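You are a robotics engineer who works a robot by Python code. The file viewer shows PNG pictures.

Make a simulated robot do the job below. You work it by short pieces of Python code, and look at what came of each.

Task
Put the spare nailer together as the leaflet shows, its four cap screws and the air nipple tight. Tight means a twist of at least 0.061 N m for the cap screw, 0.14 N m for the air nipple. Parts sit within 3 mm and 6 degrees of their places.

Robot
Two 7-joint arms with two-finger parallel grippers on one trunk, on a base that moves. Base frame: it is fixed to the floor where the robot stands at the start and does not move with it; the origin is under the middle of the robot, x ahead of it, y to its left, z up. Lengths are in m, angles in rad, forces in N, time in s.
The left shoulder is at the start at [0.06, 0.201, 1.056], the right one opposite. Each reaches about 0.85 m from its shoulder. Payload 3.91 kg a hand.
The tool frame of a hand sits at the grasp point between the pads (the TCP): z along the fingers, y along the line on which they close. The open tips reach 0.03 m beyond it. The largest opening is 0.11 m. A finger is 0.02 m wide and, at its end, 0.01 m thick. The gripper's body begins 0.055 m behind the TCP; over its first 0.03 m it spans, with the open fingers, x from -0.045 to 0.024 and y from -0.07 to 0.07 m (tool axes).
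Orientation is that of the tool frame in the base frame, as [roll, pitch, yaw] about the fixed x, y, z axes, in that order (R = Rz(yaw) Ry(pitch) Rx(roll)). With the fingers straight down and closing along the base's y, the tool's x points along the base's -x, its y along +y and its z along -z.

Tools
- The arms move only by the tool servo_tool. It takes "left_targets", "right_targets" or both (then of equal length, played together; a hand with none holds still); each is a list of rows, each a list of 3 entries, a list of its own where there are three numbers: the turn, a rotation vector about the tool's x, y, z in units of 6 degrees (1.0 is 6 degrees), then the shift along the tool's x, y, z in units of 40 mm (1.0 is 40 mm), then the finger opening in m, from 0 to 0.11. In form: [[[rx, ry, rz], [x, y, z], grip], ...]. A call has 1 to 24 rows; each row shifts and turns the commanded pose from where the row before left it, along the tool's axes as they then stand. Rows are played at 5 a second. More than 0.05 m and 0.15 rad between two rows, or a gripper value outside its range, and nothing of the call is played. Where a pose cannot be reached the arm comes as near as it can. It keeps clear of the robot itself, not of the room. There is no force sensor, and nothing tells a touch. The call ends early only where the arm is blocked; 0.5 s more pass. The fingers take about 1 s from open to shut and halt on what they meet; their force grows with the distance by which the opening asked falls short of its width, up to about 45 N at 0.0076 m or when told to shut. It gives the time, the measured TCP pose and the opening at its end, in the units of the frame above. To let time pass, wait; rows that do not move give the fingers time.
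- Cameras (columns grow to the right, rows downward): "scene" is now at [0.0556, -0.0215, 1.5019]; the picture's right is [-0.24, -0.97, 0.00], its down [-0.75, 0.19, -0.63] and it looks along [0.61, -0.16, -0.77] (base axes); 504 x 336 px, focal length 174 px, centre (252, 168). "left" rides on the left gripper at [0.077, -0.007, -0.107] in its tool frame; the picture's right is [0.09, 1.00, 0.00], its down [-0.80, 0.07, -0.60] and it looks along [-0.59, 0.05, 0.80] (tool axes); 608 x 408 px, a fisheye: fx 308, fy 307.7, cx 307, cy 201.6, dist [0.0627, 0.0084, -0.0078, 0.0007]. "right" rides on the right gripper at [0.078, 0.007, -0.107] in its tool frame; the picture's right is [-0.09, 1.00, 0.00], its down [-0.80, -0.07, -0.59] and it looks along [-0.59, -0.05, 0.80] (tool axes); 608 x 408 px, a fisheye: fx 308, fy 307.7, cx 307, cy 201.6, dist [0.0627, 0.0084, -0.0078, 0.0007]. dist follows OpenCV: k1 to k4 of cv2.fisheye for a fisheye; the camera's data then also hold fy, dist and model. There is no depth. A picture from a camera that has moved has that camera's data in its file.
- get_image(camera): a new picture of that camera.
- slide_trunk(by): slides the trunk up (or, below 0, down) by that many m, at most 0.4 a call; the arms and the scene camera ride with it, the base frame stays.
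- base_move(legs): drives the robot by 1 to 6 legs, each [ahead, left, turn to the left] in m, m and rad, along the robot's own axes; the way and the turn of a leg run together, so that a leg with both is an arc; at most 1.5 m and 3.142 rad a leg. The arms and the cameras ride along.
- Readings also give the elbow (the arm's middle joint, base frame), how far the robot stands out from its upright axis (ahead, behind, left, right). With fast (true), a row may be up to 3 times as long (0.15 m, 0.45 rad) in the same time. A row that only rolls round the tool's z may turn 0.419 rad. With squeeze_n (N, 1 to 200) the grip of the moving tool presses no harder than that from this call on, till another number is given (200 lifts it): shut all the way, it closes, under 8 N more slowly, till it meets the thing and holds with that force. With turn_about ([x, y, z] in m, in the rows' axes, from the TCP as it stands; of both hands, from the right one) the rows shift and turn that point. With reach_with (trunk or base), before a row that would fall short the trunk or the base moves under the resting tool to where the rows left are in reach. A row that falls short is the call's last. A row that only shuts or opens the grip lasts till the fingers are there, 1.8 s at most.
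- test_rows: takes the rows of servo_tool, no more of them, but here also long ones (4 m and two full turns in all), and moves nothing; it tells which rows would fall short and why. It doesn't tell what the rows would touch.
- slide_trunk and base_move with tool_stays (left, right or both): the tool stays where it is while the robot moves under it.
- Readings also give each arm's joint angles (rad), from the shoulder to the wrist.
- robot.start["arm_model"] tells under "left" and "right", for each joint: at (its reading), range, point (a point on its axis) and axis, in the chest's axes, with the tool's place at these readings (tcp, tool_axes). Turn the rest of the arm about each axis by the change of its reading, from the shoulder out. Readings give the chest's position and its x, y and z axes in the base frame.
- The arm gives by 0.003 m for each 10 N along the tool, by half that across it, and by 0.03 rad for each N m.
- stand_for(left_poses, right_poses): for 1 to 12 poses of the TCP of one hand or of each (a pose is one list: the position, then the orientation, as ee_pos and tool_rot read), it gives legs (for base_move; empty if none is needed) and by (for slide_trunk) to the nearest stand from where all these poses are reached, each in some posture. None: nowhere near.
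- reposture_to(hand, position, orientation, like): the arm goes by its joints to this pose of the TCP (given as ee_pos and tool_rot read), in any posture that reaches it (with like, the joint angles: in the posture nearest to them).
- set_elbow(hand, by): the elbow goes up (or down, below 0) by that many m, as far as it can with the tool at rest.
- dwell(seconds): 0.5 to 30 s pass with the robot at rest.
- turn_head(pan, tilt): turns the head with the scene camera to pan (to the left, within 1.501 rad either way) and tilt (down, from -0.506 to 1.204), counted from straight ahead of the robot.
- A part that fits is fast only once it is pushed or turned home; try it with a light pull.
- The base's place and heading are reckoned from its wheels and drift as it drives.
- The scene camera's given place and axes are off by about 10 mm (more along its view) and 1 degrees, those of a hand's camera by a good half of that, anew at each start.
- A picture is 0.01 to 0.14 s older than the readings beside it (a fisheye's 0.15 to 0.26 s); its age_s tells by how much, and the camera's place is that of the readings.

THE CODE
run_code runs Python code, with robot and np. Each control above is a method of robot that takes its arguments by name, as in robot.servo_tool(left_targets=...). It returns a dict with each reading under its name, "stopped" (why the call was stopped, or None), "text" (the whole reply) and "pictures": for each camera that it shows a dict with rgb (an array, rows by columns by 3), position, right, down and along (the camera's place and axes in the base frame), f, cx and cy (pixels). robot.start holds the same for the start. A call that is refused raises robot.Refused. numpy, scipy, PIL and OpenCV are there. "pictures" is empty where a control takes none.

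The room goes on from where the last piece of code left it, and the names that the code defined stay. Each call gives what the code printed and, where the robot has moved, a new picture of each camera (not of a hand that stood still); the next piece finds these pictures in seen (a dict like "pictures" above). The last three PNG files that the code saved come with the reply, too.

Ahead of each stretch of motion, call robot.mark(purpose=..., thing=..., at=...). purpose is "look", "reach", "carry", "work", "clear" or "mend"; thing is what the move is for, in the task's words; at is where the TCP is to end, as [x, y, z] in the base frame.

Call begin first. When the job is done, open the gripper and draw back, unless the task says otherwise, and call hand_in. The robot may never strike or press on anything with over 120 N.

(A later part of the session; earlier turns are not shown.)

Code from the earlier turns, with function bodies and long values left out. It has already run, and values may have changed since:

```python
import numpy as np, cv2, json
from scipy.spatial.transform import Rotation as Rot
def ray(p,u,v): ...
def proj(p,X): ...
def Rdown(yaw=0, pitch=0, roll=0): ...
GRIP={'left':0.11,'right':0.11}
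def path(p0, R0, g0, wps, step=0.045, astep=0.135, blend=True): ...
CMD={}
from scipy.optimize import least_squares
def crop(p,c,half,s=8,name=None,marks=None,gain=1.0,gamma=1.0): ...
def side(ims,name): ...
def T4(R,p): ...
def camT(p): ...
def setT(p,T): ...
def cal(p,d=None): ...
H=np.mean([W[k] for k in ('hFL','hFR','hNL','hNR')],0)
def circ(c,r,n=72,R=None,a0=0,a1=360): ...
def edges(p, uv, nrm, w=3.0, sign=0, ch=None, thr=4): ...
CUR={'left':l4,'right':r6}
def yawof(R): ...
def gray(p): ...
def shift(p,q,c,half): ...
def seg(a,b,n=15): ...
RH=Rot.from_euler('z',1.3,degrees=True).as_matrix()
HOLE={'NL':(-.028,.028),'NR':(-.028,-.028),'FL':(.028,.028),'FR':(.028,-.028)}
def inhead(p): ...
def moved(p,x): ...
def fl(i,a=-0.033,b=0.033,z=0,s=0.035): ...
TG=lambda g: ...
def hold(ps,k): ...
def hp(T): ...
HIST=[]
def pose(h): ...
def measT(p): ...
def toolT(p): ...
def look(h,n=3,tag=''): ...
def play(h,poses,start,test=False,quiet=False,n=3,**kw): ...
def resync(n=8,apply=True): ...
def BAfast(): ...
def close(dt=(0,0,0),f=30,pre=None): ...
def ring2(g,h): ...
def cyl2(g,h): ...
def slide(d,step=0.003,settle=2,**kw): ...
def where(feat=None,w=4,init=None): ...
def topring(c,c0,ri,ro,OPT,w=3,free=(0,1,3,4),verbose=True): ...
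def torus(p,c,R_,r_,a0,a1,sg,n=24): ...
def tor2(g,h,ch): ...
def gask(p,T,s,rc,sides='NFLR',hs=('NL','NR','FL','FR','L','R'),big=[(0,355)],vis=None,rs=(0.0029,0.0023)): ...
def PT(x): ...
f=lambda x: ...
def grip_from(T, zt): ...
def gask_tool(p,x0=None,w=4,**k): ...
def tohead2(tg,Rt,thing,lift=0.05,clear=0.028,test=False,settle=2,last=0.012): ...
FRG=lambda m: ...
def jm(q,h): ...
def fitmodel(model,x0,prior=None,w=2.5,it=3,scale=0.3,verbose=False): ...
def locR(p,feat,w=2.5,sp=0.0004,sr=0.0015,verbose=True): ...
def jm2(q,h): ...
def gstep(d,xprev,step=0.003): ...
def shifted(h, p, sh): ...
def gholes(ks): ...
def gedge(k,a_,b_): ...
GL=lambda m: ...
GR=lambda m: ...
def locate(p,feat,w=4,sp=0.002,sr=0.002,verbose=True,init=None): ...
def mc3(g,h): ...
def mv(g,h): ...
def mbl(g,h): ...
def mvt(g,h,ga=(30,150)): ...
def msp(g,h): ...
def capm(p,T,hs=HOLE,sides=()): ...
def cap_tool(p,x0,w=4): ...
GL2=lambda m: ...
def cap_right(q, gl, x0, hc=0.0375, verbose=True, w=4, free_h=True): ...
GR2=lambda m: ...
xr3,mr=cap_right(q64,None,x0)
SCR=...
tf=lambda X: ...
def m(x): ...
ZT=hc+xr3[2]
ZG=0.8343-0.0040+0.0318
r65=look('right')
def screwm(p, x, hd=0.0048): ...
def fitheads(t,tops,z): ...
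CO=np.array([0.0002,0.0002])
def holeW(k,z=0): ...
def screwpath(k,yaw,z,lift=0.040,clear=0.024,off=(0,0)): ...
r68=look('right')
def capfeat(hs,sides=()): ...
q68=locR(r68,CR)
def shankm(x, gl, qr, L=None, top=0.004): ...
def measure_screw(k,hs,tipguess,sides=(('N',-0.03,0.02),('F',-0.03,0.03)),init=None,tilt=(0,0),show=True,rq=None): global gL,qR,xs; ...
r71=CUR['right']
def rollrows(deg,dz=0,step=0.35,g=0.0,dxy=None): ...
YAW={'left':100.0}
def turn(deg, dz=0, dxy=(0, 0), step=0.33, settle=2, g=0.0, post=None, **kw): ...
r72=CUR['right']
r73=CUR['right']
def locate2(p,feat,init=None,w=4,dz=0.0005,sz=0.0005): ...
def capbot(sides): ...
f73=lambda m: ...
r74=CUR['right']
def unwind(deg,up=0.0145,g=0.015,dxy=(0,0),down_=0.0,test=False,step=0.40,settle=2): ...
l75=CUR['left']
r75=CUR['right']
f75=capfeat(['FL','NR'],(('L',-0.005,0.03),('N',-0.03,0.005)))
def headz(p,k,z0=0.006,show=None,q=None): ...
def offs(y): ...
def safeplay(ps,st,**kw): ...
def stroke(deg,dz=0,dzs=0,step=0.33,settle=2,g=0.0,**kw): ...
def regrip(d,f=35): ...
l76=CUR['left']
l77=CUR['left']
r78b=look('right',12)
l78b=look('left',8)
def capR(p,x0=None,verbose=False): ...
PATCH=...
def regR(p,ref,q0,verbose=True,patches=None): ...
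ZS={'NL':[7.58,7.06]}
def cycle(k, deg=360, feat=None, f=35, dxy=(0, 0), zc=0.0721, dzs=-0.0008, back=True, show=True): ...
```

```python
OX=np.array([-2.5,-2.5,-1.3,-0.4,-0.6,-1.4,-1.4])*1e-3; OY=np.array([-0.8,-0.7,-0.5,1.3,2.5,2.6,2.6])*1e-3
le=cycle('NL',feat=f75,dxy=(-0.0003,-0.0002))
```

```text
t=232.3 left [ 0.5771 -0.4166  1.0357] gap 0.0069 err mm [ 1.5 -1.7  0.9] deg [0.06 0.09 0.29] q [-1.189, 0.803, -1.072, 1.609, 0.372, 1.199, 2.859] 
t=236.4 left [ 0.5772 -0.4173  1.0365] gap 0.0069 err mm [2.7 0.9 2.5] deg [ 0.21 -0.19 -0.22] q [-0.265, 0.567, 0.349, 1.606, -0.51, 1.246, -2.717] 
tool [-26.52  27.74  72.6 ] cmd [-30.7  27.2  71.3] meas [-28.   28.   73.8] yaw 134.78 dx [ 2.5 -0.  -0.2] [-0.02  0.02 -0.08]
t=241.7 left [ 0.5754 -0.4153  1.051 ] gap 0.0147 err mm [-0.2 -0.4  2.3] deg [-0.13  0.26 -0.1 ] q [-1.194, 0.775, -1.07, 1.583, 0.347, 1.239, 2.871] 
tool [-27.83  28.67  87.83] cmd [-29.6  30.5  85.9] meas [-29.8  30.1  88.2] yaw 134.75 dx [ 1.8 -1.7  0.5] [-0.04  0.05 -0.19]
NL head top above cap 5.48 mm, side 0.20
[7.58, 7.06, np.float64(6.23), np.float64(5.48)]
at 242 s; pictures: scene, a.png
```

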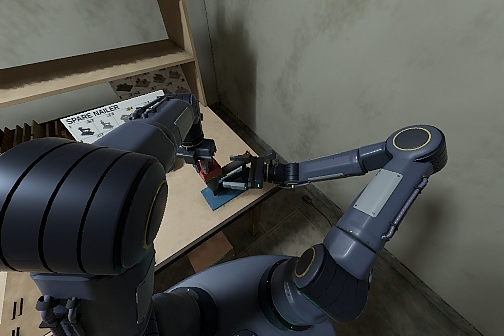

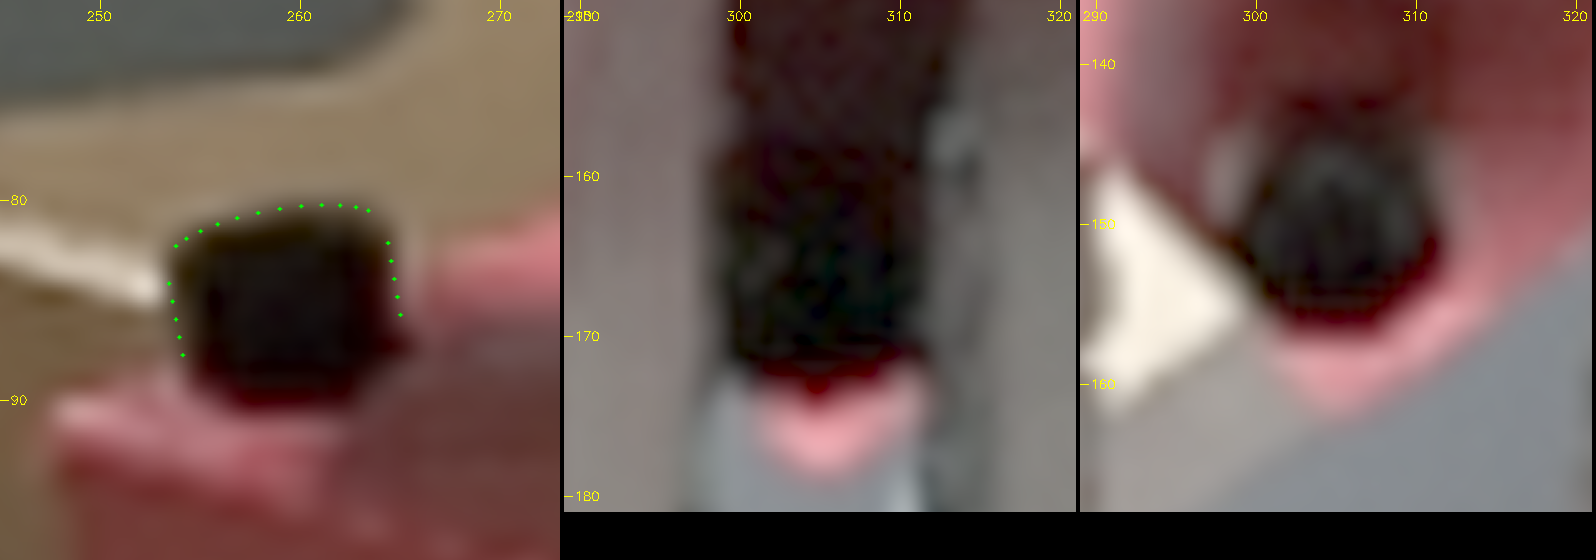

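```python
def yawdiff(a,b,verbose=True):
    # rotation of the left camera between two pictures from far background features
    A=cv2.GaussianBlur(gray(a),(0,0),0.8); B=cv2.GaussianBlur(gray(b),(0,0),0.8)
    mask=np.zeros(A.shape,np.uint8); mask[6:228,6:602]=255; mask[120:,215:400]=0; mask[228:290,6:60]=255
    A8=np.clip(A*(255/A.max()),0,255).astype(np.uint8); B8=np.clip(B*(255/B.max()),0,255).astype(np.uint8)
    P=cv2.goodFeaturesToTrack(A8,250,0.02,7,mask=mask)
    Q,st,er=cv2.calcOpticalFlowPyrLK(A8,B8,P,None,winSize=(15,15),maxLevel=2,criteria=(3,50,0.001))
    P=P[st[:,0]==1,0]+0.5; Q=Q[st[:,0]==1,0]+0.5
    c=cal(a); X=[]
    for u,v in P:
        o,d=ray(c,u,v); Y=o+d*((0.785-o[2])/min(d[2],-0.15))
        Yc=o+d*((H[2]+ZT-o[2])/min(d[2],-0.15)); h=np.abs(RH.T@(Yc-H))[:2].max()
        X.append(Yc if h<0.038 else Y)
    X=np.array(X); tp=toolT(a)[:3,3]
    def f(x):
        Rm=Rot.from_rotvec(x[3:]).as_matrix(); T=camT(c).copy(); T[:3,3]=tp+Rm@(T[:3,3]-tp)+x[:3]; T[:3,:3]=Rm@T[:3,:3]
        return np.r_[(proj(setT(c,T),X)-Q).ravel(),x[:3]/0.002*0.1,x[3:5]/0.005*0.1]
    s=least_squares(f,np.zeros(6),loss='cauchy',f_scale=0.15,x_scale=1e-3)
    if verbose: print('  move mm',np.round(s.x[:3]*1e3,2),'rot deg',np.round(np.degrees(s.x[3:]),3),'n',len(P),'med',round(float(np.median(np.abs(s.fun))),2),'=> twist %.3f N m'%(-s.x[5]/0.03))
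    return s.x
def toolin(p,feat,init=(0,-0.002,0,0,0,0)): return TG(locate2(p,feat,init=init))[:3,3]
def gripturn(k,feat,deg=360,f=35,zt=0.0725,dzs=-0.0007):
    t=toolin(CUR['left'],feat); hx=np.array(HOLE[k])+CO
    robot.mark(purpose='work',thing='cap screw',at=[float(v) for v in holeW(k,0.032)])
    regrip(np.r_[np.clip(hx-t[:2],-0.003,0.003)*0.8,zt-t[2]],f)
    stroke(deg,dzs=dzs,step=0.38); le=CUR['left']; locate2(le,feat); return le
def letgo(le,g=0.015):
    p,R=pose('left'); play('left',[(p,R,g),(p,R,g)],(p,R),quiet=True); return yawdiff(le,CUR['left'])
def liftback(k,deg,up=0.0145,g=0.015,show=True):
    p,R=pose('left'); y0=YAW['left']; p1=p+RH@np.r_[offs(y0+deg)-offs(y0),up]
    ps=[] if GRIP['left']>0.01 else [(p,R,g),(p,R,g)]
    ps+=[(p+[0,0,up*0.5],R,g),(p+[0,0,up],R,g)]; p0=p+[0,0,up]
    n=int(np.ceil(abs(np.radians(deg))/0.40-1e-9))+1; w=np.ones(n); w[0]=w[-1]=0.5
    for f in np.cumsum(w)/w.sum(): ps.append((p0+(p1-p0)*f,R@Rot.from_euler('z',-deg*f,degrees=True).as_matrix(),g))
    robot.mark(purpose='reach',thing='cap screw',at=[float(v) for v in holeW(k,0.032)])
    safeplay(hold(ps,2),(p,R)); YAW['left']+=deg; look('right'); return height(k,show)
def height(k,show=True,z0=None):
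    q=regR(CUR['right'],r68,q68,verbose=False); z,mk=headz(CUR['right'],k,z0 or ZS[k][-1]/1e3-0.0004,q=q); ZS[k].append(round(float(z)*1e3,2)); print(ZS[k])
    if show:
        c=proj(q,[*(np.array(HOLE[k])+CO),ZT+0.004])
        side([crop(CUR['right'],c,(14,14),20,gamma=0.6,marks=mk),crop(CUR['left'],(305,152),16,16,gamma=0.45)],'a.png')
le=gripturn('NL',f75)
x=letgo(le)
```

```text
tool [-27.83  28.67  87.83] cmd [-29.6  30.5  85.9] meas [-29.8  30.1  88.2] yaw 134.75 dx [ 1.8 -1.7  0.5] [-0.04  0.05 -0.19]
t=243.6 left [ 0.5757 -0.4151  1.0355] gap 0.0066 err mm [0.1 0.2 2.2] deg [ 0.05  0.18 -0.17] q [-1.208, 0.829, -1.117, 1.611, 0.414, 1.211, 2.817] 
t=247.8 left [ 0.5767 -0.417   1.035 ] gap 0.0065 err mm [2.2 1.6 2.4] deg [-0.01 -0.29  0.16] q [-0.272, 0.564, 0.339, 1.609, -0.506, 1.241, -2.716] 
tool [-30.51  29.34  70.68] cmd [-30.67  26.82  69.87] meas [-28.5  28.4  72.3] yaw 135.18 dx [-1.2  1.7 -0.6] [-0.   -0.04  0.08]
  move mm [-2.65 -1.39 -0.47] rot deg [-0.198  0.317 -0.459] n 81 med 0.25 => twist 0.267 N m
at 249 s; pictures: scene, left
```

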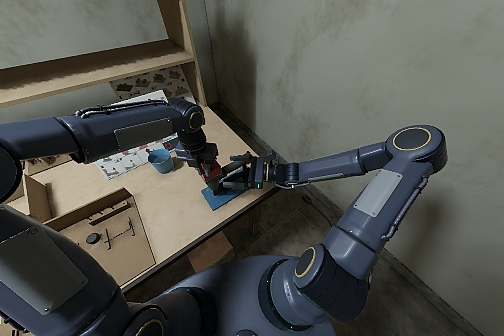

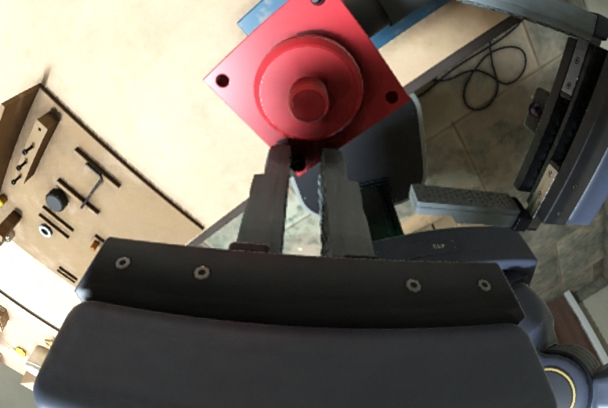

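```python
l80=le; l81=CUR['left']; r81=look('right')
g80=locate2(l80,f75); g81=locate2(l81,f75)
side([crop(l80,(305,120),(100,70),4,gamma=0.6,marks=[(proj(g80,X),(0,255,0)) for X,o in f75(g80)]),crop(l81,(305,120),(100,70),4,gamma=0.6,marks=[(proj(g81,X),(0,255,0)) for X,o in f75(g81)])],'a.png')
side([crop(l80,(305,165),20,12,gamma=0.45),crop(l81,(305,165),20,12,gamma=0.45),crop(r81,(262,78),(32,24),10,gamma=0.5)],'b.png')
```

```text
tool [-30.51  29.34  70.68] cmd [-30.67  26.82  69.87] meas [-28.5  28.4  72.3] yaw 135.18 dx [-1.2  1.7 -0.6] [-0.   -0.04  0.08]
tool [-28.79  26.22  73.02] cmd [-30.67  26.82  69.87] meas [-30.5  26.6  72.9] yaw 135.09 dx [ 1.9 -0.4  1.3] [0.04 0.01 0.08]
at 249 s; pictures: a.png, b.png
```

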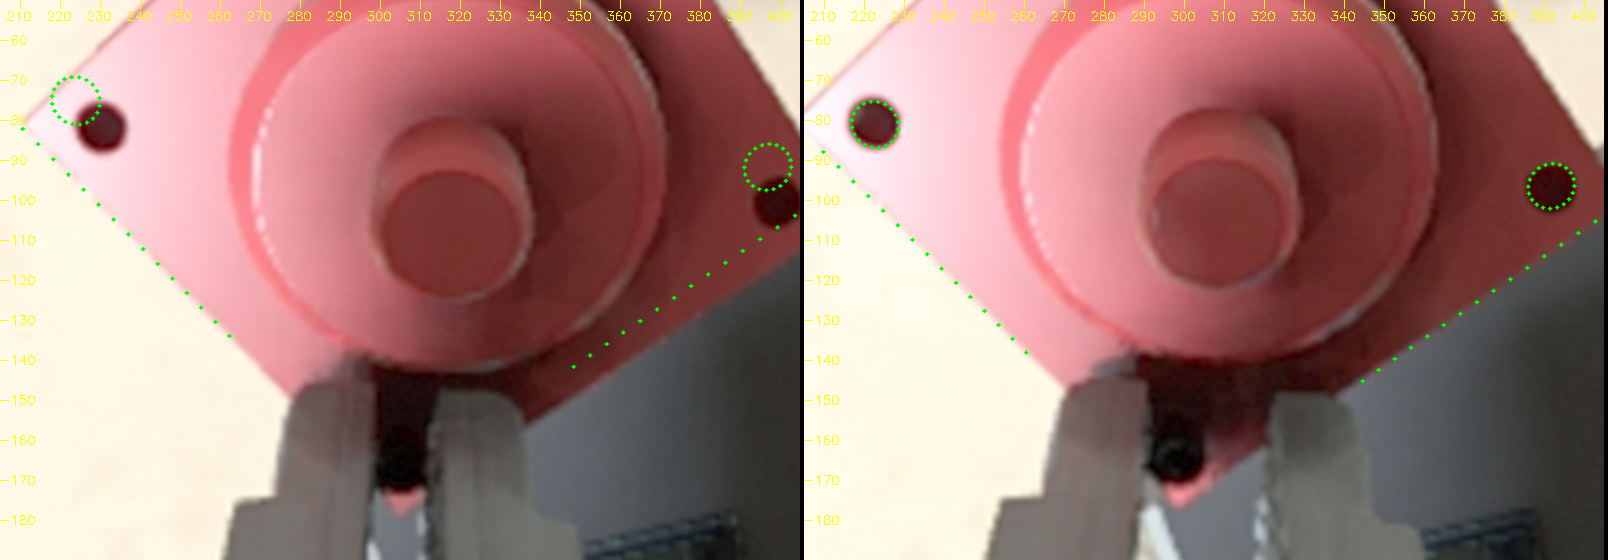

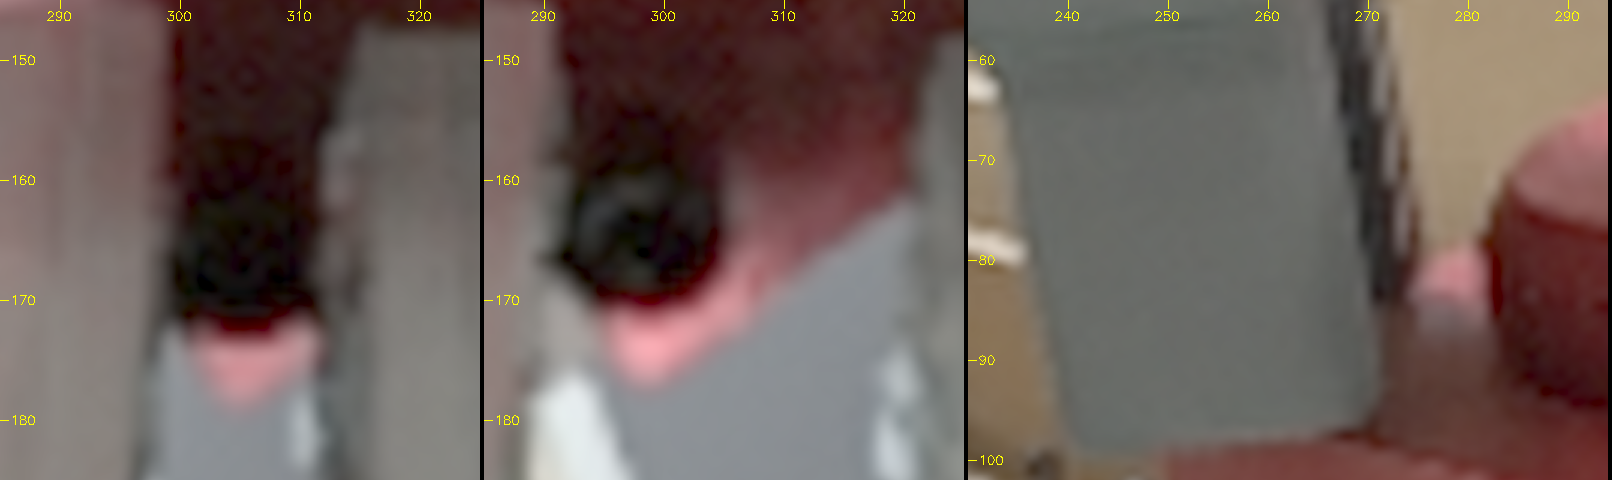

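```python
OX=np.array([-1.2,-1.2,-0.9,-0.5,-0.6,-1.2,-1.2])*1e-3; OY=np.array([0.0,0.2,0.2,1.4,2.3,2.2,2.2])*1e-3
def support(m,feat):
    s=0
    for X,o in feat(m):
        uv=proj(m,X); t=np.gradient(uv,axis=0); n=np.stack([t[:,1],-t[:,0]],1); n/=np.linalg.norm(n,axis=1)[:,None]+1e-12
        if 'ctr' in o: n*=np.sign(((uv-proj(m,o['ctr']))*n).sum(1))[:,None]
        e,st=edges(m,uv,n,1.8,o.get('sign',0)); ok=np.isfinite(e)&(np.abs(np.nan_to_num(e))<0.8); s+=ok.mean()
    return s
def locate3(p,feat,dz=0.001,sz=0.001,verbose=True):
    q=inhead(p); best=None
    for ix,iy in ((0.0015,-0.001),(-0.001,-0.001),(0.0015,-0.004),(0.0015,0.002),(0.004,-0.001),(-0.001,-0.004),(-0.001,0.002)):
        x=fitmodel(lambda x:[(m,X,o) for m in [moved(q,x)] for X,o in feat(m)],np.r_[ix,iy,dz,0,0,0],lambda x:np.r_[x[:2]/0.004,(x[2]-dz)/sz,x[3:]/0.0015],w=4,it=3)
        m=moved(q,x); s=support(m,feat)
        if best is None or s>best[0]: best=(s,m,x)
        if s>0.85*len(feat(m)): break
    s,m,x=best; m['dx']=x; T=TG(m)
    if verbose: print('tool',np.round(T[:3,3]*1e3,2),'cmd',np.round(hp(p['C']),2),'meas',np.round(hp(measT(p)),1),'yaw',round(yawof(T[:3,:3]),2),'support %.1f/%d'%(s,len(feat(m))))
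    return m
g80=locate3(l80,f75); g81=locate3(l81,f75)
print(robot.test_rows(left_targets=rollrows(10))['text'])
d=TG(g80)[:3,3]-TG(g81)[:3,3]; print(d*1e3)
p,R=pose('left'); p1=p+RH@np.r_[0.0015,0.0012,0]
robot.mark(purpose='work',thing='cap screw',at=[float(v) for v in holeW('NL',0.032)])
r=play('left',[(p1,R,0.015),(p1,R,0.015),(p1,R,0.0),(p1,R,0.0)],(p,R),squeeze_n=35); l82=CUR['left']
R1=R@Rot.from_euler('z',5,degrees=True).as_matrix(); R2=R@Rot.from_euler('z',10,degrees=True).as_matrix()
r=play('left',hold([(p1,R1,0.0),(p1,R2,0.0)],2),(p1,R)); YAW['left']-=10; l83=CUR['left']
x=letgo(l83); l84=CUR['left']
for p_ in (l82,l83,l84): locate3(p_,f75)
```

```text
tool [-25.84  28.33  72.57] cmd [-30.67  26.82  69.87] meas [-28.5  28.4  72.3] yaw 135.3 support 3.1/4
tool [-28.73  26.14  73.24] cmd [-30.67  26.82  69.87] meas [-30.5  26.6  72.9] yaw 135.09 support 3.1/4
every row is in reach
[ 2.8895  2.1931 -0.6734]
t=250.1 left [ 0.5771 -0.4177  1.0354] gap 0.0069 err mm [ 1.1 -0.4  2.8] deg [-0.01 -0.18  0.26] q [-0.271, 0.565, 0.339, 1.604, -0.503, 1.243, -2.716] 
t=251.0 left [ 0.5774 -0.4174  1.0361] gap 0.0069 err mm [ 1.4 -0.1  3.5] deg [ 0.16 -0.22  0.33] q [-0.246, 0.572, 0.375, 1.602, -0.524, 1.253, -2.875] 
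  move mm [-1.4  -1.05  0.69] rot deg [-0.436  0.723 -0.25 ] n 123 med 0.19 => twist 0.146 N m
tool [-25.53  27.91  72.68] cmd [-29.17  28.02  69.87] meas [-28.1  27.6  72.7] yaw 135.29 support 3.1/4
tool [-25.73  27.59  72.8 ] cmd [-29.17  28.02  69.87] meas [-27.8  27.9  73.4] yaw 125.36 support 2.9/4
tool [-27.92  26.13  73.13] cmd [-29.17  28.02  69.87] meas [-29.4  26.8  73.1] yaw 125.27 support 2.9/4
at 252 s; pictures: scene, left
```

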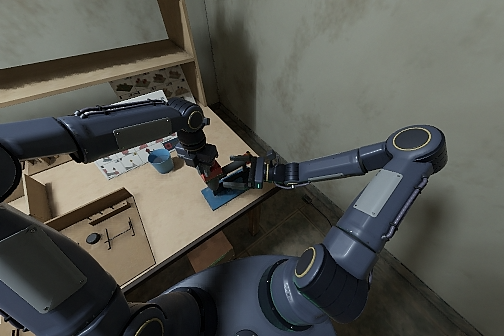

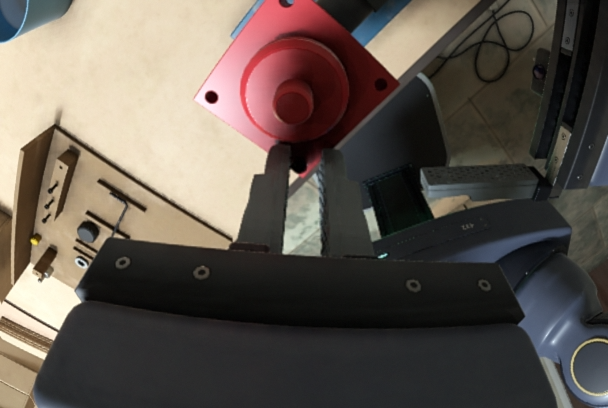

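```python
p,R=pose('left'); p1=p+RH@np.r_[-0.0005,-0.0005,0.0021]
Rz_=lambda R,d:R@Rot.from_euler('z',d,degrees=True).as_matrix()
robot.mark(purpose='work',thing='cap screw',at=[float(v) for v in holeW('NL',0.033)])
r=play('left',hold([(p1,R,0.013),(p1,Rz_(R,-10),0.013),(p1,Rz_(R,-24),0.013)],2),(p,R)); YAW['left']+=24; l85=CUR['left']; r85=look('right')
g85=locate3(l85,f75)
side([crop(l85,(305,165),20,12,gamma=0.45),crop(r85,(262,78),(32,24),10,gamma=0.5)],'b.png')
```

```text
t=253.5 left [ 0.5753 -0.4185  1.0378] gap 0.0128 err mm [-0.3 -0.7  3.1] deg [-0.22  0.34 -0.11] q [-0.298, 0.56, 0.302, 1.597, -0.473, 1.243, -2.498] 
tool [-27.19  26.67  75.63] cmd [-29.67  27.52  71.97] meas [-29.9  26.9  75.1] yaw 149.03 support 3.2/4
at 253 s; pictures: scene, left, b.png
```

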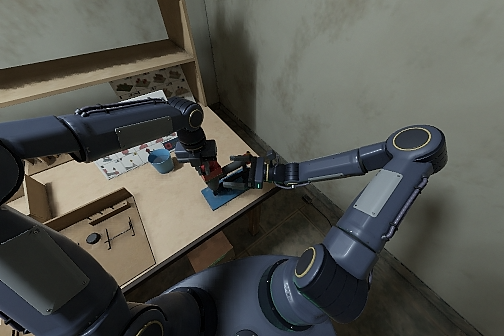

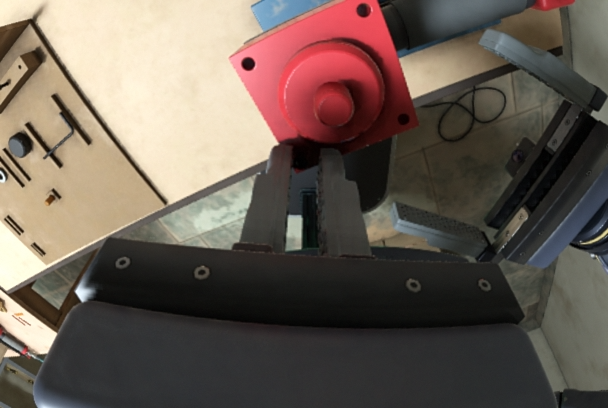

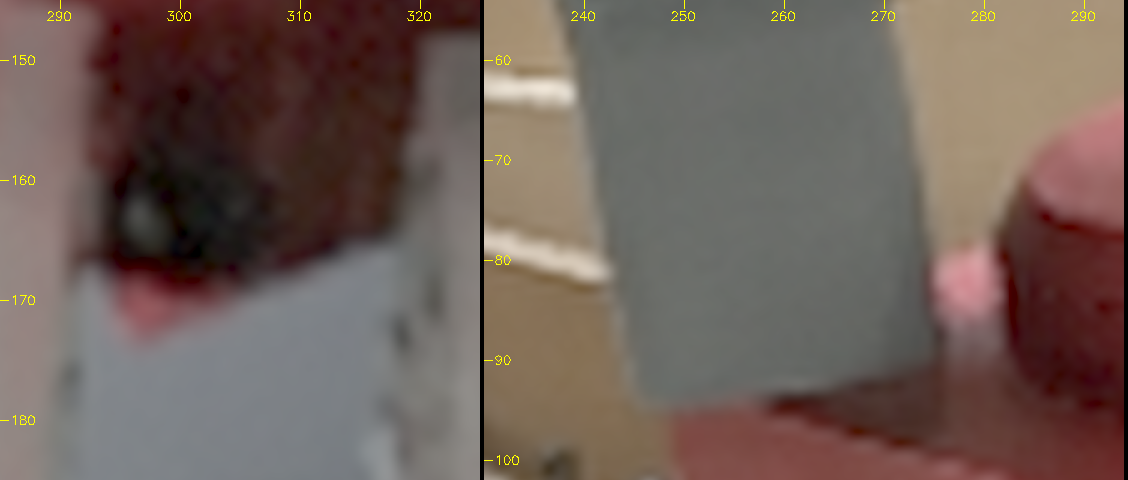

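```python
def hole_in_tool(g,k,z=0.0048): 
    X=np.r_[np.array(HOLE[k])+CO,ZT+z,1]; return (np.linalg.inv(TG(g))@X)[:3], proj(g,X[:3])
for nm,p_ in (('75',l75),('76',l76),('77',l77),('80',l80),('81',l81),('82',l82),('83',l83),('84',l84),('85',l85)):
    g=locate3(p_,f75,verbose=False); t,uv=hole_in_tool(g,'NL'); T=TG(g)
    print(nm,'hole in tool',np.round(t*1e3,2),np.round(uv,1),'tool',np.round(T[:3,3]*1e3,1),'tilt',np.round(np.degrees(T[:2,2]),2),'chest',)
print(r['chest_position'] if 'chest_position' in r else [k for k in r.keys()])
resync(6,apply=False)
```

```text
75 hole in tool [-0.4   0.85 42.21] [306.9 153.1] tool [-26.7  28.6  86.4] tilt [-0.33 -0.11] chest
76 hole in tool [-0.48  0.54 28.55] [306.  165.9] tool [-27.   28.3  72.7] tilt [-0.17 -0.17] chest
77 hole in tool [-1.76  0.73 28.2 ] [306.2 168.4] tool [-26.1  27.4  72.4] tilt [0.03 0.11] chest
80 hole in tool [-1.35  1.57 28.38] [307.9 167.7] tool [-25.8  28.3  72.6] tilt [0.21 0.05] chest
81 hole in tool [-0.84 -2.15 29.05] [300.7 165.6] tool [-28.7  26.1  73.2] tilt [ 0.01 -0.11] chest
82 hole in tool [-1.85  1.45 28.49] [307.6 168.4] tool [-25.5  27.9  72.7] tilt [0.12 0.04] chest
83 hole in tool [-1.68  1.44 28.61] [307.6 168. ] tool [-25.7  27.6  72.8] tilt [0.15 0.13] chest
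84 hole in tool [-1.64 -1.43 28.94] [302.  167.2] tool [-27.9  26.1  73.1] tilt [-0.18 -0.2 ] chest
85 hole in tool [-1.24 -1.1  31.45] [302.8 164.1] tool [-27.2  26.7  75.6] tilt [-0.19 -0.1 ] chest
['stopped', 'text', 'clock', 'left_ee_pos', 'left_tool_rot', 'left_finger_gap', 'left_joint angles', 'left_elbow', 'right_ee_pos', 'right_tool_rot', 'right_finger_gap', 'right_joint angles', 'right_elbow', "left joints allow a turn about the tool's z of", 'trunk travel left (down, up)', 'robot x, y, heading', 'stands out', 'chest position', 'chest axes', 'head pan, tilt', 'pictures']
mean offset mm [ 0.72 -0.15  3.02] sd [0.91 0.87 0.34] deg [-0.12 -0.01  0.15] sd [0.18 0.25 0.15]
at 253 s; pictures: none, as the robot has not moved
```

```python
p,R=CMD['left']; CMD['left']=(p+np.array([0.0007,0,0.0026]),R); HIST.clear()
q=regR(r85,r68,q68); 
p,R=pose('left'); p1=p+R@np.array([-0.0003,-0.0021,0.0016])
r=play('left',hold([(p1,R,0.013)],2),(p,R)); l86=CUR['left']; g86=locate3(l86,f75)
side([crop(l85,(305,165),20,12,gamma=0.45),crop(l86,(305,165),20,12,gamma=0.45)],'b.png')
```

```text
reg deg [0.005 0.005 0.018] res [0.04 0.05 0.04 0.09 0.13 0.3  0.01 0.15 0.15 0.04]
t=254.1 left [ 0.5759 -0.4169  1.0364] gap 0.0127 err mm [-1.1 -1.   0.7] deg [-0.24  0.31 -0.25] q [-0.293, 0.559, 0.302, 1.604, -0.473, 1.237, -2.503] 
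tool [-27.14  28.37  73.93] cmd [-28.14  29.46  72.97] meas [-29.2  28.5  73.7] yaw 148.93 support 3.2/4
at 254 s; pictures: scene, b.png
```

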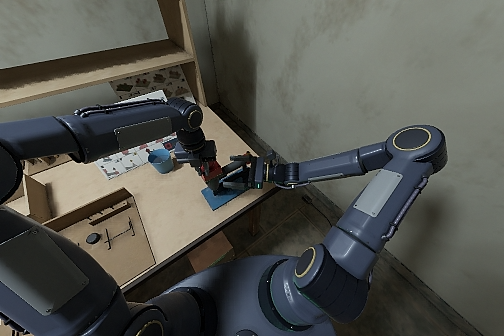

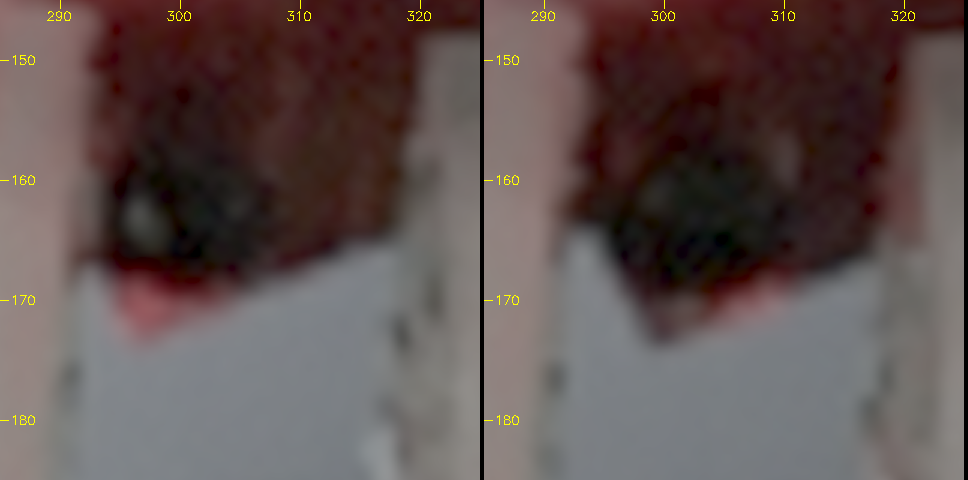

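```python
r=close((0,-0.0009,0),35); l87=CUR['left']; print('on closing'); yawdiff(l86,l87)
p,R=pose('left')
r=play('left',hold([(p,Rz_(R,6),0.0),(p,Rz_(R,13),0.0),(p,Rz_(R,18),0.0)],2),(p,R)); YAW['left']-=18; l88=CUR['left']
print('on opening'); x=letgo(l88,0.013); l89=CUR['left']
for p_ in (l87,l88,l89): locate3(p_,f75)
side([crop(p_,(305,165),16,14,gamma=0.4) for p_ in (l86,l87,l88,l89)],'b.png')
```

```text
t=255.2 left [ 0.5759 -0.4153  1.0347] gap 0.0071 err mm [-1.5 -0.1 -1. ] deg [-0.38  0.11 -0.19] q [-0.291, 0.555, 0.302, 1.611, -0.476, 1.229, -2.503] 
on closing
  move mm [ 0.55  0.78 -0.77] rot deg [-0.171 -0.279 -0.033] n 95 med 0.1 => twist 0.019 N m
t=256.3 left [ 0.5758 -0.416   1.0353] gap 0.0071 err mm [-1.6 -0.9 -0.4] deg [ 0.05  0.08 -0.04] q [-0.25, 0.569, 0.367, 1.604, -0.513, 1.251, -2.784] 
on opening
  move mm [-0.19  0.68  0.94] rot deg [ 0.098  0.087 -0.147] n 93 med 0.13 => twist 0.086 N m
tool [-26.41  29.05  73.54] cmd [-27.68  30.23  72.97] meas [-29.2  30.1  72. ] yaw 148.95 support 3.4/4
tool [-26.39  28.59  73.47] cmd [-27.68  30.23  72.97] meas [-29.3  29.4  72.6] yaw 131.13 support 3.0/4
tool [-26.7   29.27  74.19] cmd [-27.68  30.23  72.97] meas [-28.4  29.5  73.8] yaw 131.09 support 3.1/4
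at 257 s; pictures: scene, left, b.png
```

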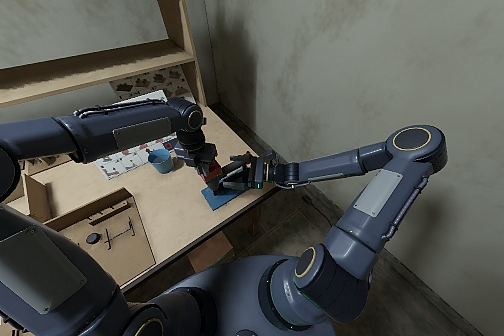

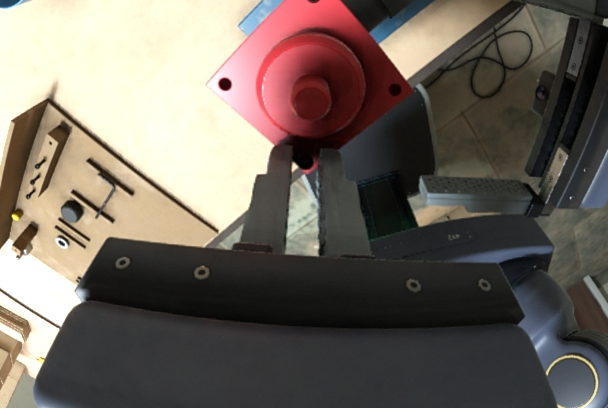

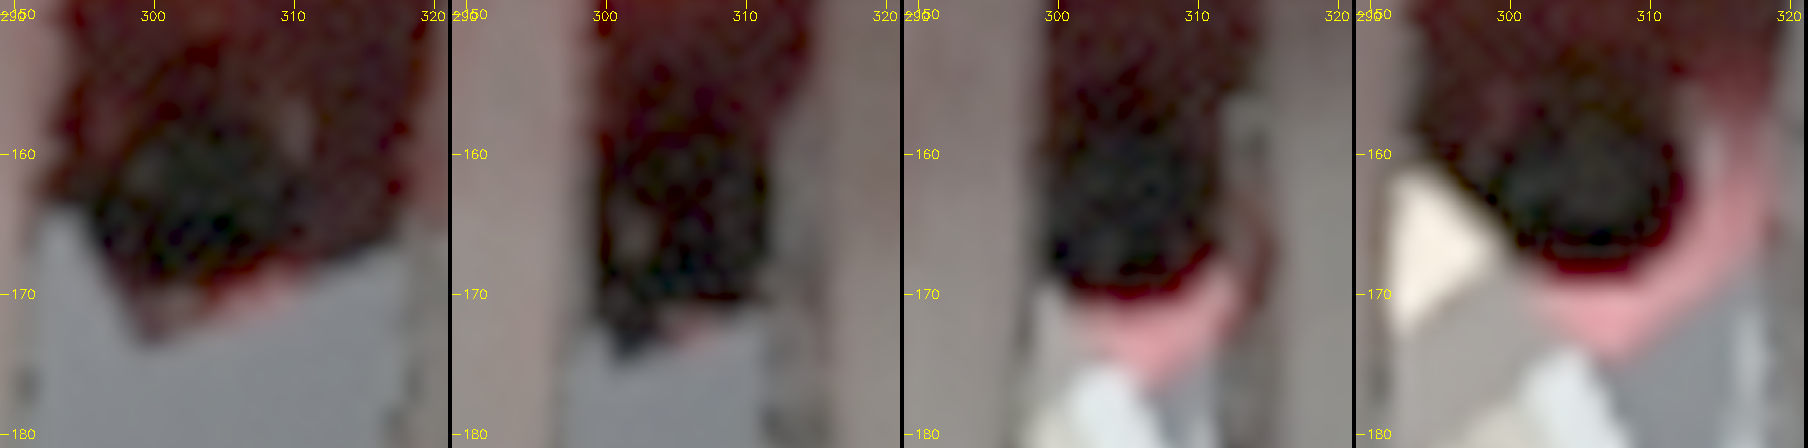

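```python
print(YAW)
liftback('NL',184,up=0.013)
l90=CUR['left']; r90=CUR['right']
f44=capfeat(['FL','NR'],(('L',-0.005,0.03),('N',-0.03,0.005)))
g90=locate3(l90,f44); print(hole_in_tool(g90,'NL'))
q=regR(r90,r68,q68)
crop(l90,(305,170),(110,70),5,'b.png',gamma=0.6,marks=[(proj(g90,X),(0,255,0)) for X,o in f44(g90)]); None
```

```text
{'left': -227.7}
t=260.4 left [ 0.5761 -0.4142  1.0479] gap 0.0148 err mm [-1.9  0.2 -0.8] deg [-0.21 -0.05 -0.12] q [-0.731, 0.541, -0.307, 1.59, -0.169, 1.189, 0.147] 
NL head top above cap 4.75 mm, side 0.31
[7.58, 7.06, np.float64(6.23), np.float64(5.48), 4.75]
tool [-27.05  29.93  84.07] cmd [-27.14  30.97  85.97] meas [-29.   31.2  85.2] yaw -45.04 support 2.1/4
(array([-0.0006, -0.0017,  0.0399]), array([302.0534, 155.0907]))
  reg deg [0.005 0.007 0.001] res [0.02 0.02 0.06 0.03 0.05 0.24 0.02 0.04 0.81 0.05]
at 260 s; pictures: scene, left, a.png, b.png
```

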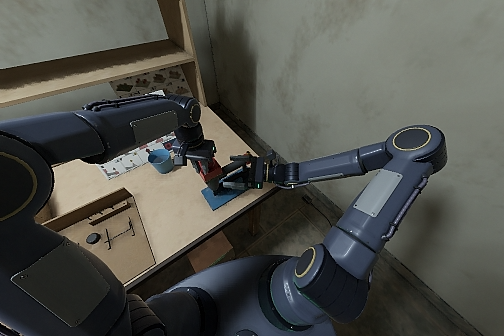

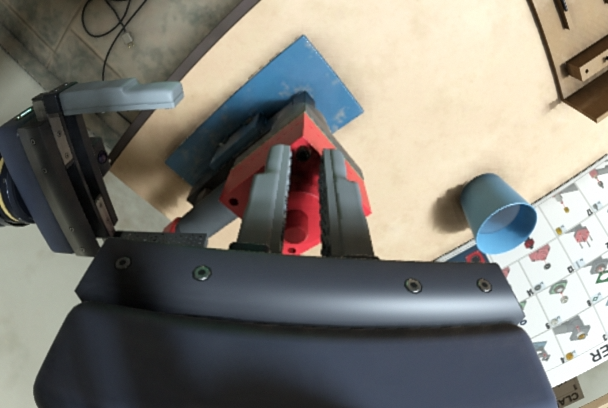

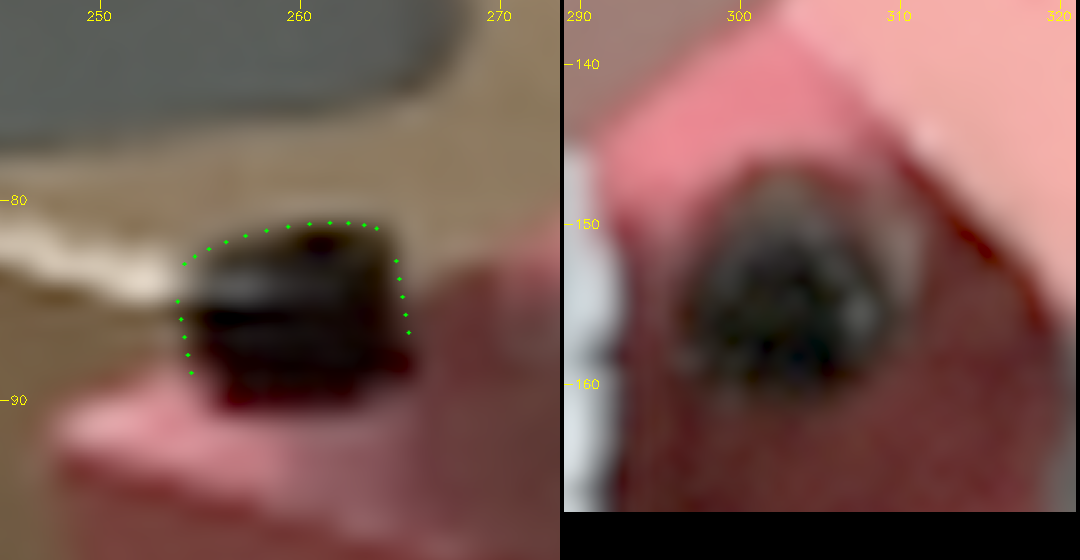

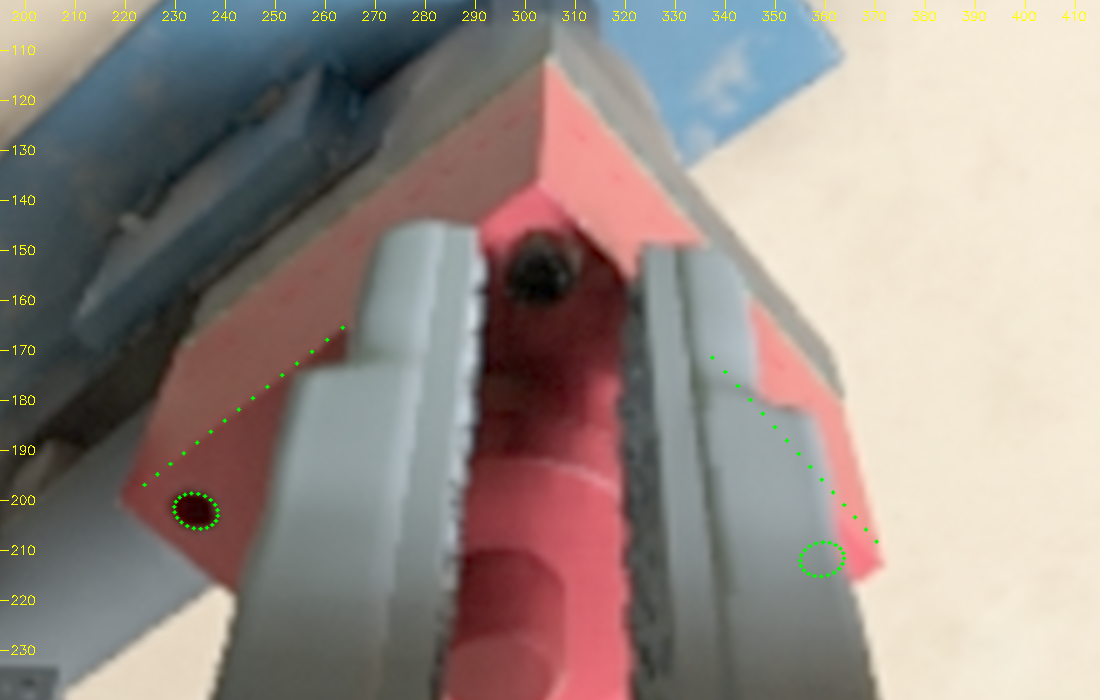

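```python
p,R=pose('left'); d=RH.T@(R@np.array([-0.0013,-0.0013,0.0128]))
robot.mark(purpose='work',thing='cap screw',at=[float(v) for v in holeW('NL',0.033)])
regrip(d,45); l91=CUR['left']
stroke(180,step=0.33); l92=CUR['left']; locate3(l92,f75)
x=letgo(l92,0.014); l93=CUR['left']; locate3(l93,f75)
side([crop(p_,(305,165),16,14,gamma=0.4) for p_ in (l91,l92,l93)],'b.png')
```

```text
t=262.2 left [ 0.5775 -0.4168  1.0355] gap 0.0066 err mm [-0.5 -0.6 -0.4] deg [-0.02 -0.02 -0.15] q [-0.723, 0.562, -0.304, 1.602, -0.168, 1.157, 0.147] 
t=264.9 left [ 0.5768 -0.4171  1.0358] gap 0.0071 err mm [-0.7 -0.2 -0.1] deg [ 0.14  0.08 -0.05] q [-0.25, 0.569, 0.368, 1.602, -0.513, 1.253, -2.712] 
tool [-26.21  28.6   73.53] cmd [-27.68  28.41  73.17] meas [-28.4  28.3  73. ] yaw 135.11 support 3.0/4
  move mm [-0.88 -1.88 -0.35] rot deg [-0.067  0.008 -0.232] n 95 med 0.34 => twist 0.135 N m
tool [-27.26  26.7   72.96] cmd [-27.68  28.41  73.17] meas [-28.6  27.   72. ] yaw 135.0 support 3.1/4
at 266 s; pictures: scene, left, b.png
```

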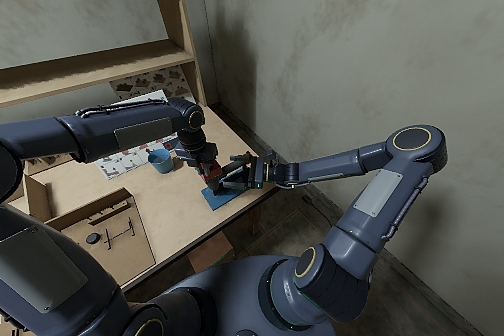

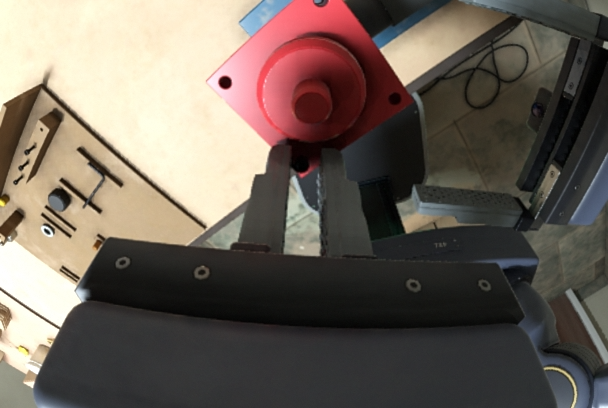

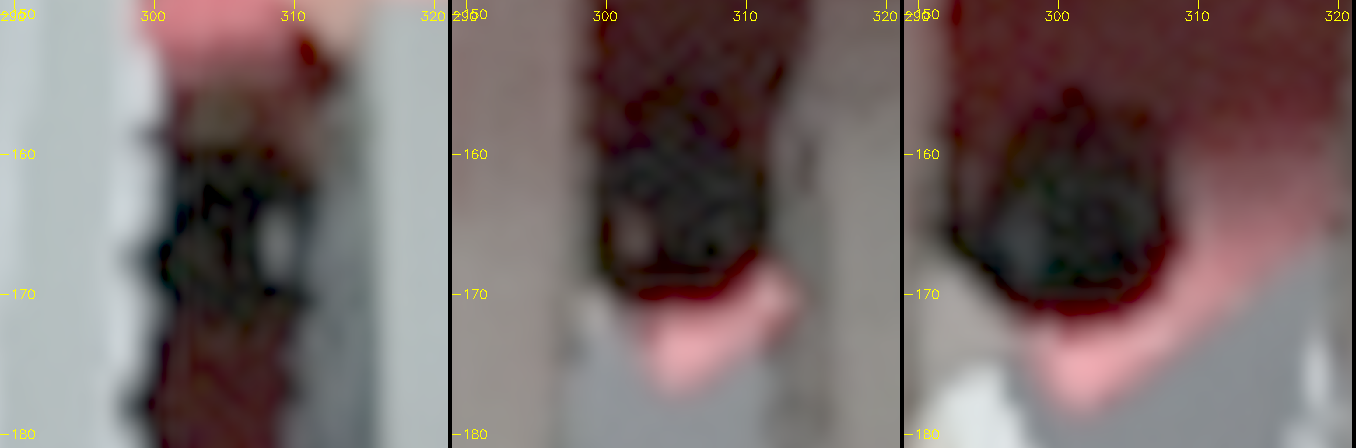

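```python
p,R=pose('left')
robot.mark(purpose='clear',thing='cap screw',at=[float(v) for v in p+[0,0,0.03]])
r=play('left',hold(path(p,R,0.014,[(p+[0,0,0.030],R,0.016)],0.015),1),(p,R)); look('right',8)
height('NL',z0=0.0046)
r94=CUR['right']; q94=regR(r94,r68,q68)
_q68=q68; q68=q94; xc=capR(r94); q68=_q68
l94=CUR['left']; g94=locate3(l94,f75); print(hole_in_tool(g94,'NL'))
side([crop(r90,(260,84),(14,14),20,gamma=0.6),crop(r94,(260,84),(14,14),20,gamma=0.6),crop(l94,(305,140),18,15,gamma=0.5)],'a.png')
crop(r94,(320,115),(85,80),6,'b.png',gamma=0.7); None
```

```text
t=266.7 left [ 0.576  -0.4174  1.0659] gap 0.0181 err mm [-1.5 -0.4  0. ] deg [ 0.17  0.12 -0.15] q [-0.264, 0.541, 0.384, 1.545, -0.492, 1.339, -2.73] 
NL head top above cap 4.48 mm, side 0.74
[7.58, 7.06, np.float64(6.23), np.float64(5.48), 4.75, 4.48]
  reg deg [ 0.004 -0.016  0.026] res [0.03 0.04 0.1  0.06 0.05 0.58 0.05 0.11 1.16 0.08]
cap [ 0.34 -1.    1.27] [-0.22 -0.26 -0.51]
tool [-27.29  27.95 100.98] cmd [-27.68  28.41 103.17] meas [-29.2  28.  103.2] yaw 134.99 support 3.4/4
(array([-0.0004,  0.0002,  0.0568]), array([306.0578, 141.2256]))
at 267 s; pictures: scene, left, a.png, b.png
```

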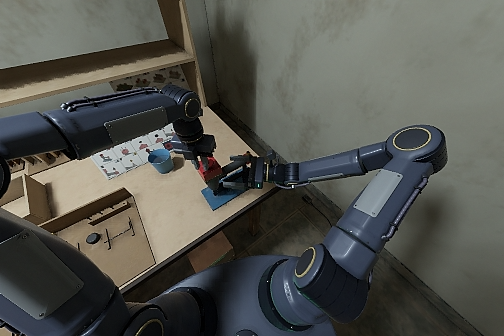

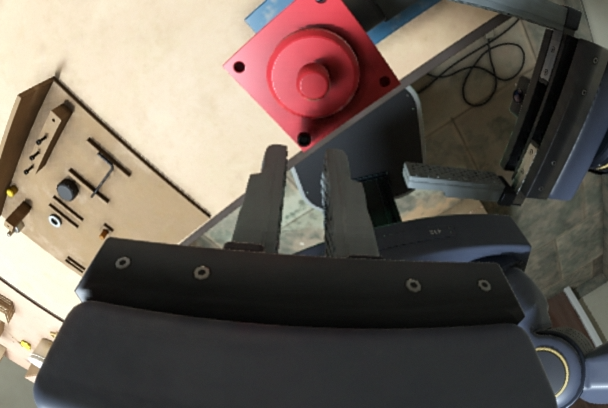

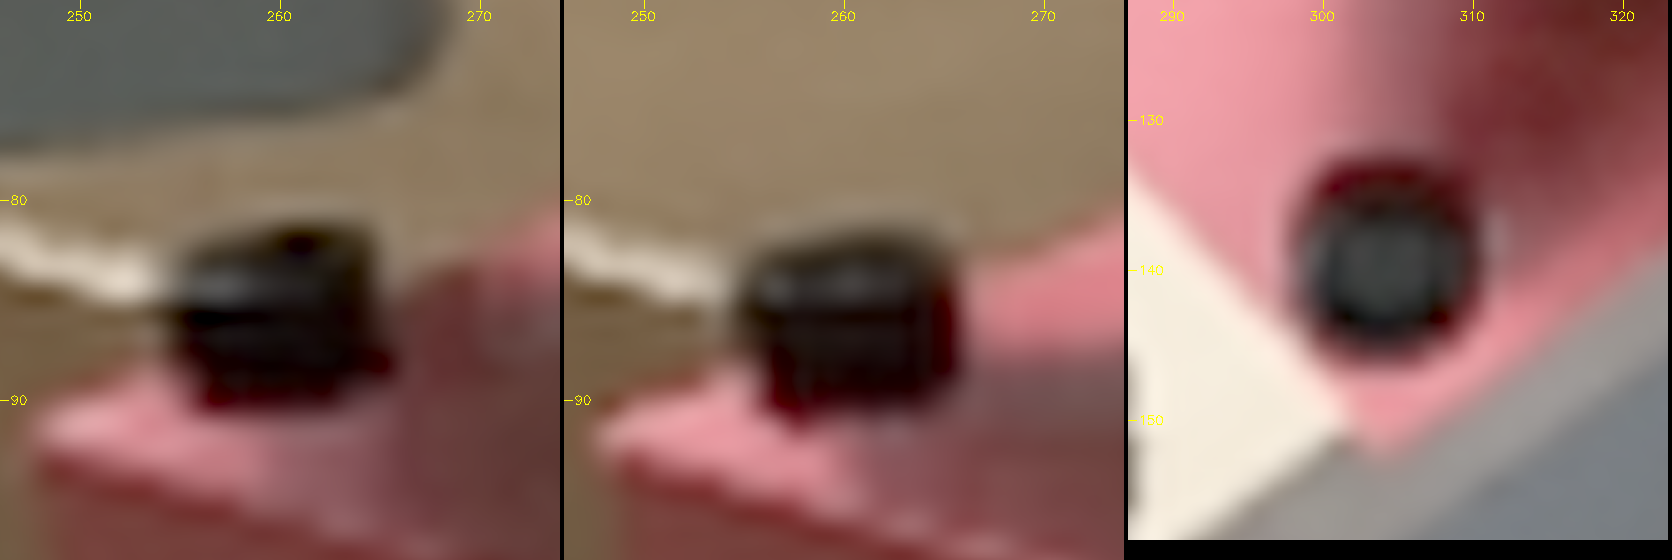

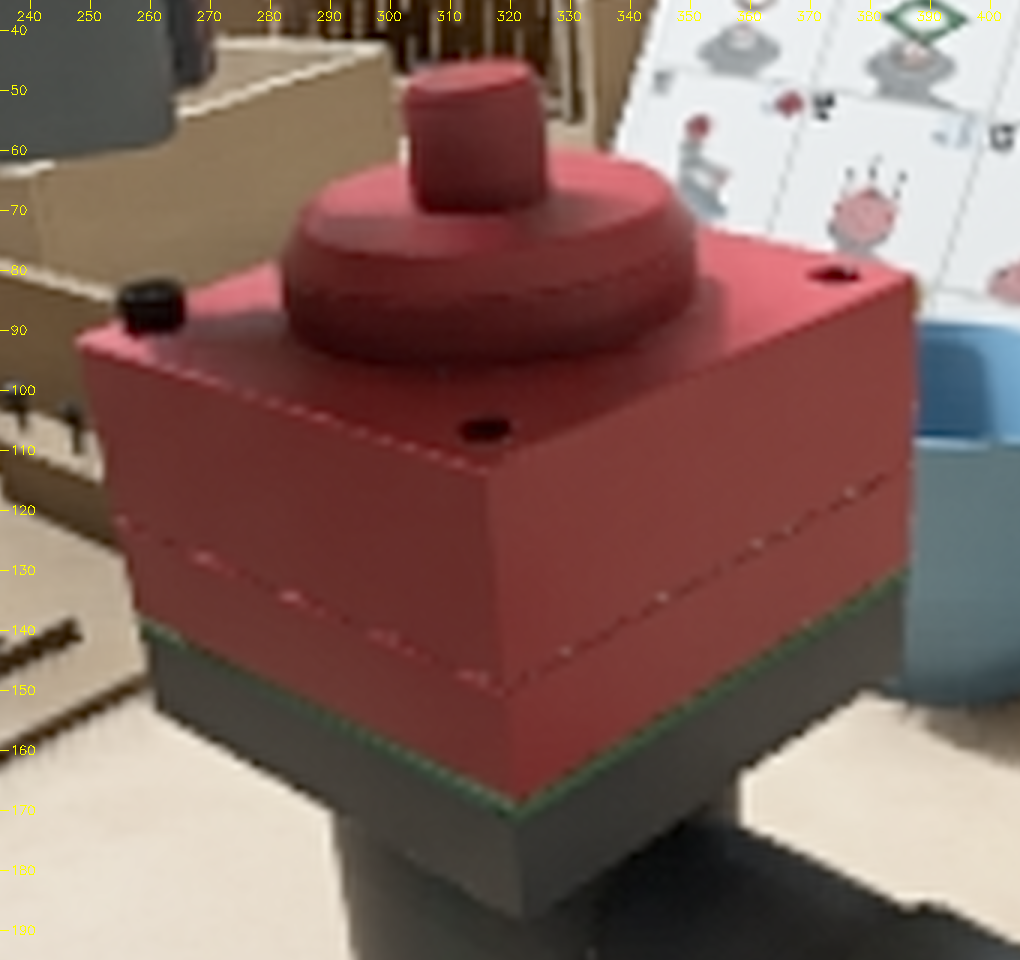

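```python
def toscrew(i,yaw=0,g=0.020,dz=0.0142,test=False):
    p,R=pose('left'); y0=YAW['left']; tg=np.r_[SCR[i][:2]+[0.0005,0.0003],ZG+dz]; d=tg[:2]-p[:2]; d/=np.linalg.norm(d)
    zt=max(p[2],1.075)
    W_=[(np.r_[p[:2]+d*0.015,zt],0.04),(np.r_[p[:2]+d*0.14,zt],0.36),(np.r_[(p[:2]+d*0.14+tg[:2]-d*0.03)/2,(zt+0.94)/2+0.01],0.68),(np.r_[tg[:2]-d*0.03,0.94],0.97)]
    wps=[(w,Rdown(y0+f*(yaw-y0)),g) for w,f in W_]+[(tg,Rdown(yaw),g,0.03)]
    ps=hold(path(p,R,GRIP['left'],wps,astep=0.27),2)
    if test: print(len(ps)); return play('left',ps,(p,R),test=True)
    robot.mark(purpose='reach',thing='cap screw',at=[float(v) for v in tg-[0,0,dz]])
    try: r=play('left',ps,(p,R))
    except robot.Refused as e:
        print('refused',str(e)[:150]); r=play('left',hold(path(p,R,GRIP['left'],wps),2),(p,R))
    YAW['left']=yaw; return r
print(YAW); toscrew(1,test=True)
```

```text
{'left': -223.7}
20
20 every row is in reach
at 267 s; pictures: scene
```

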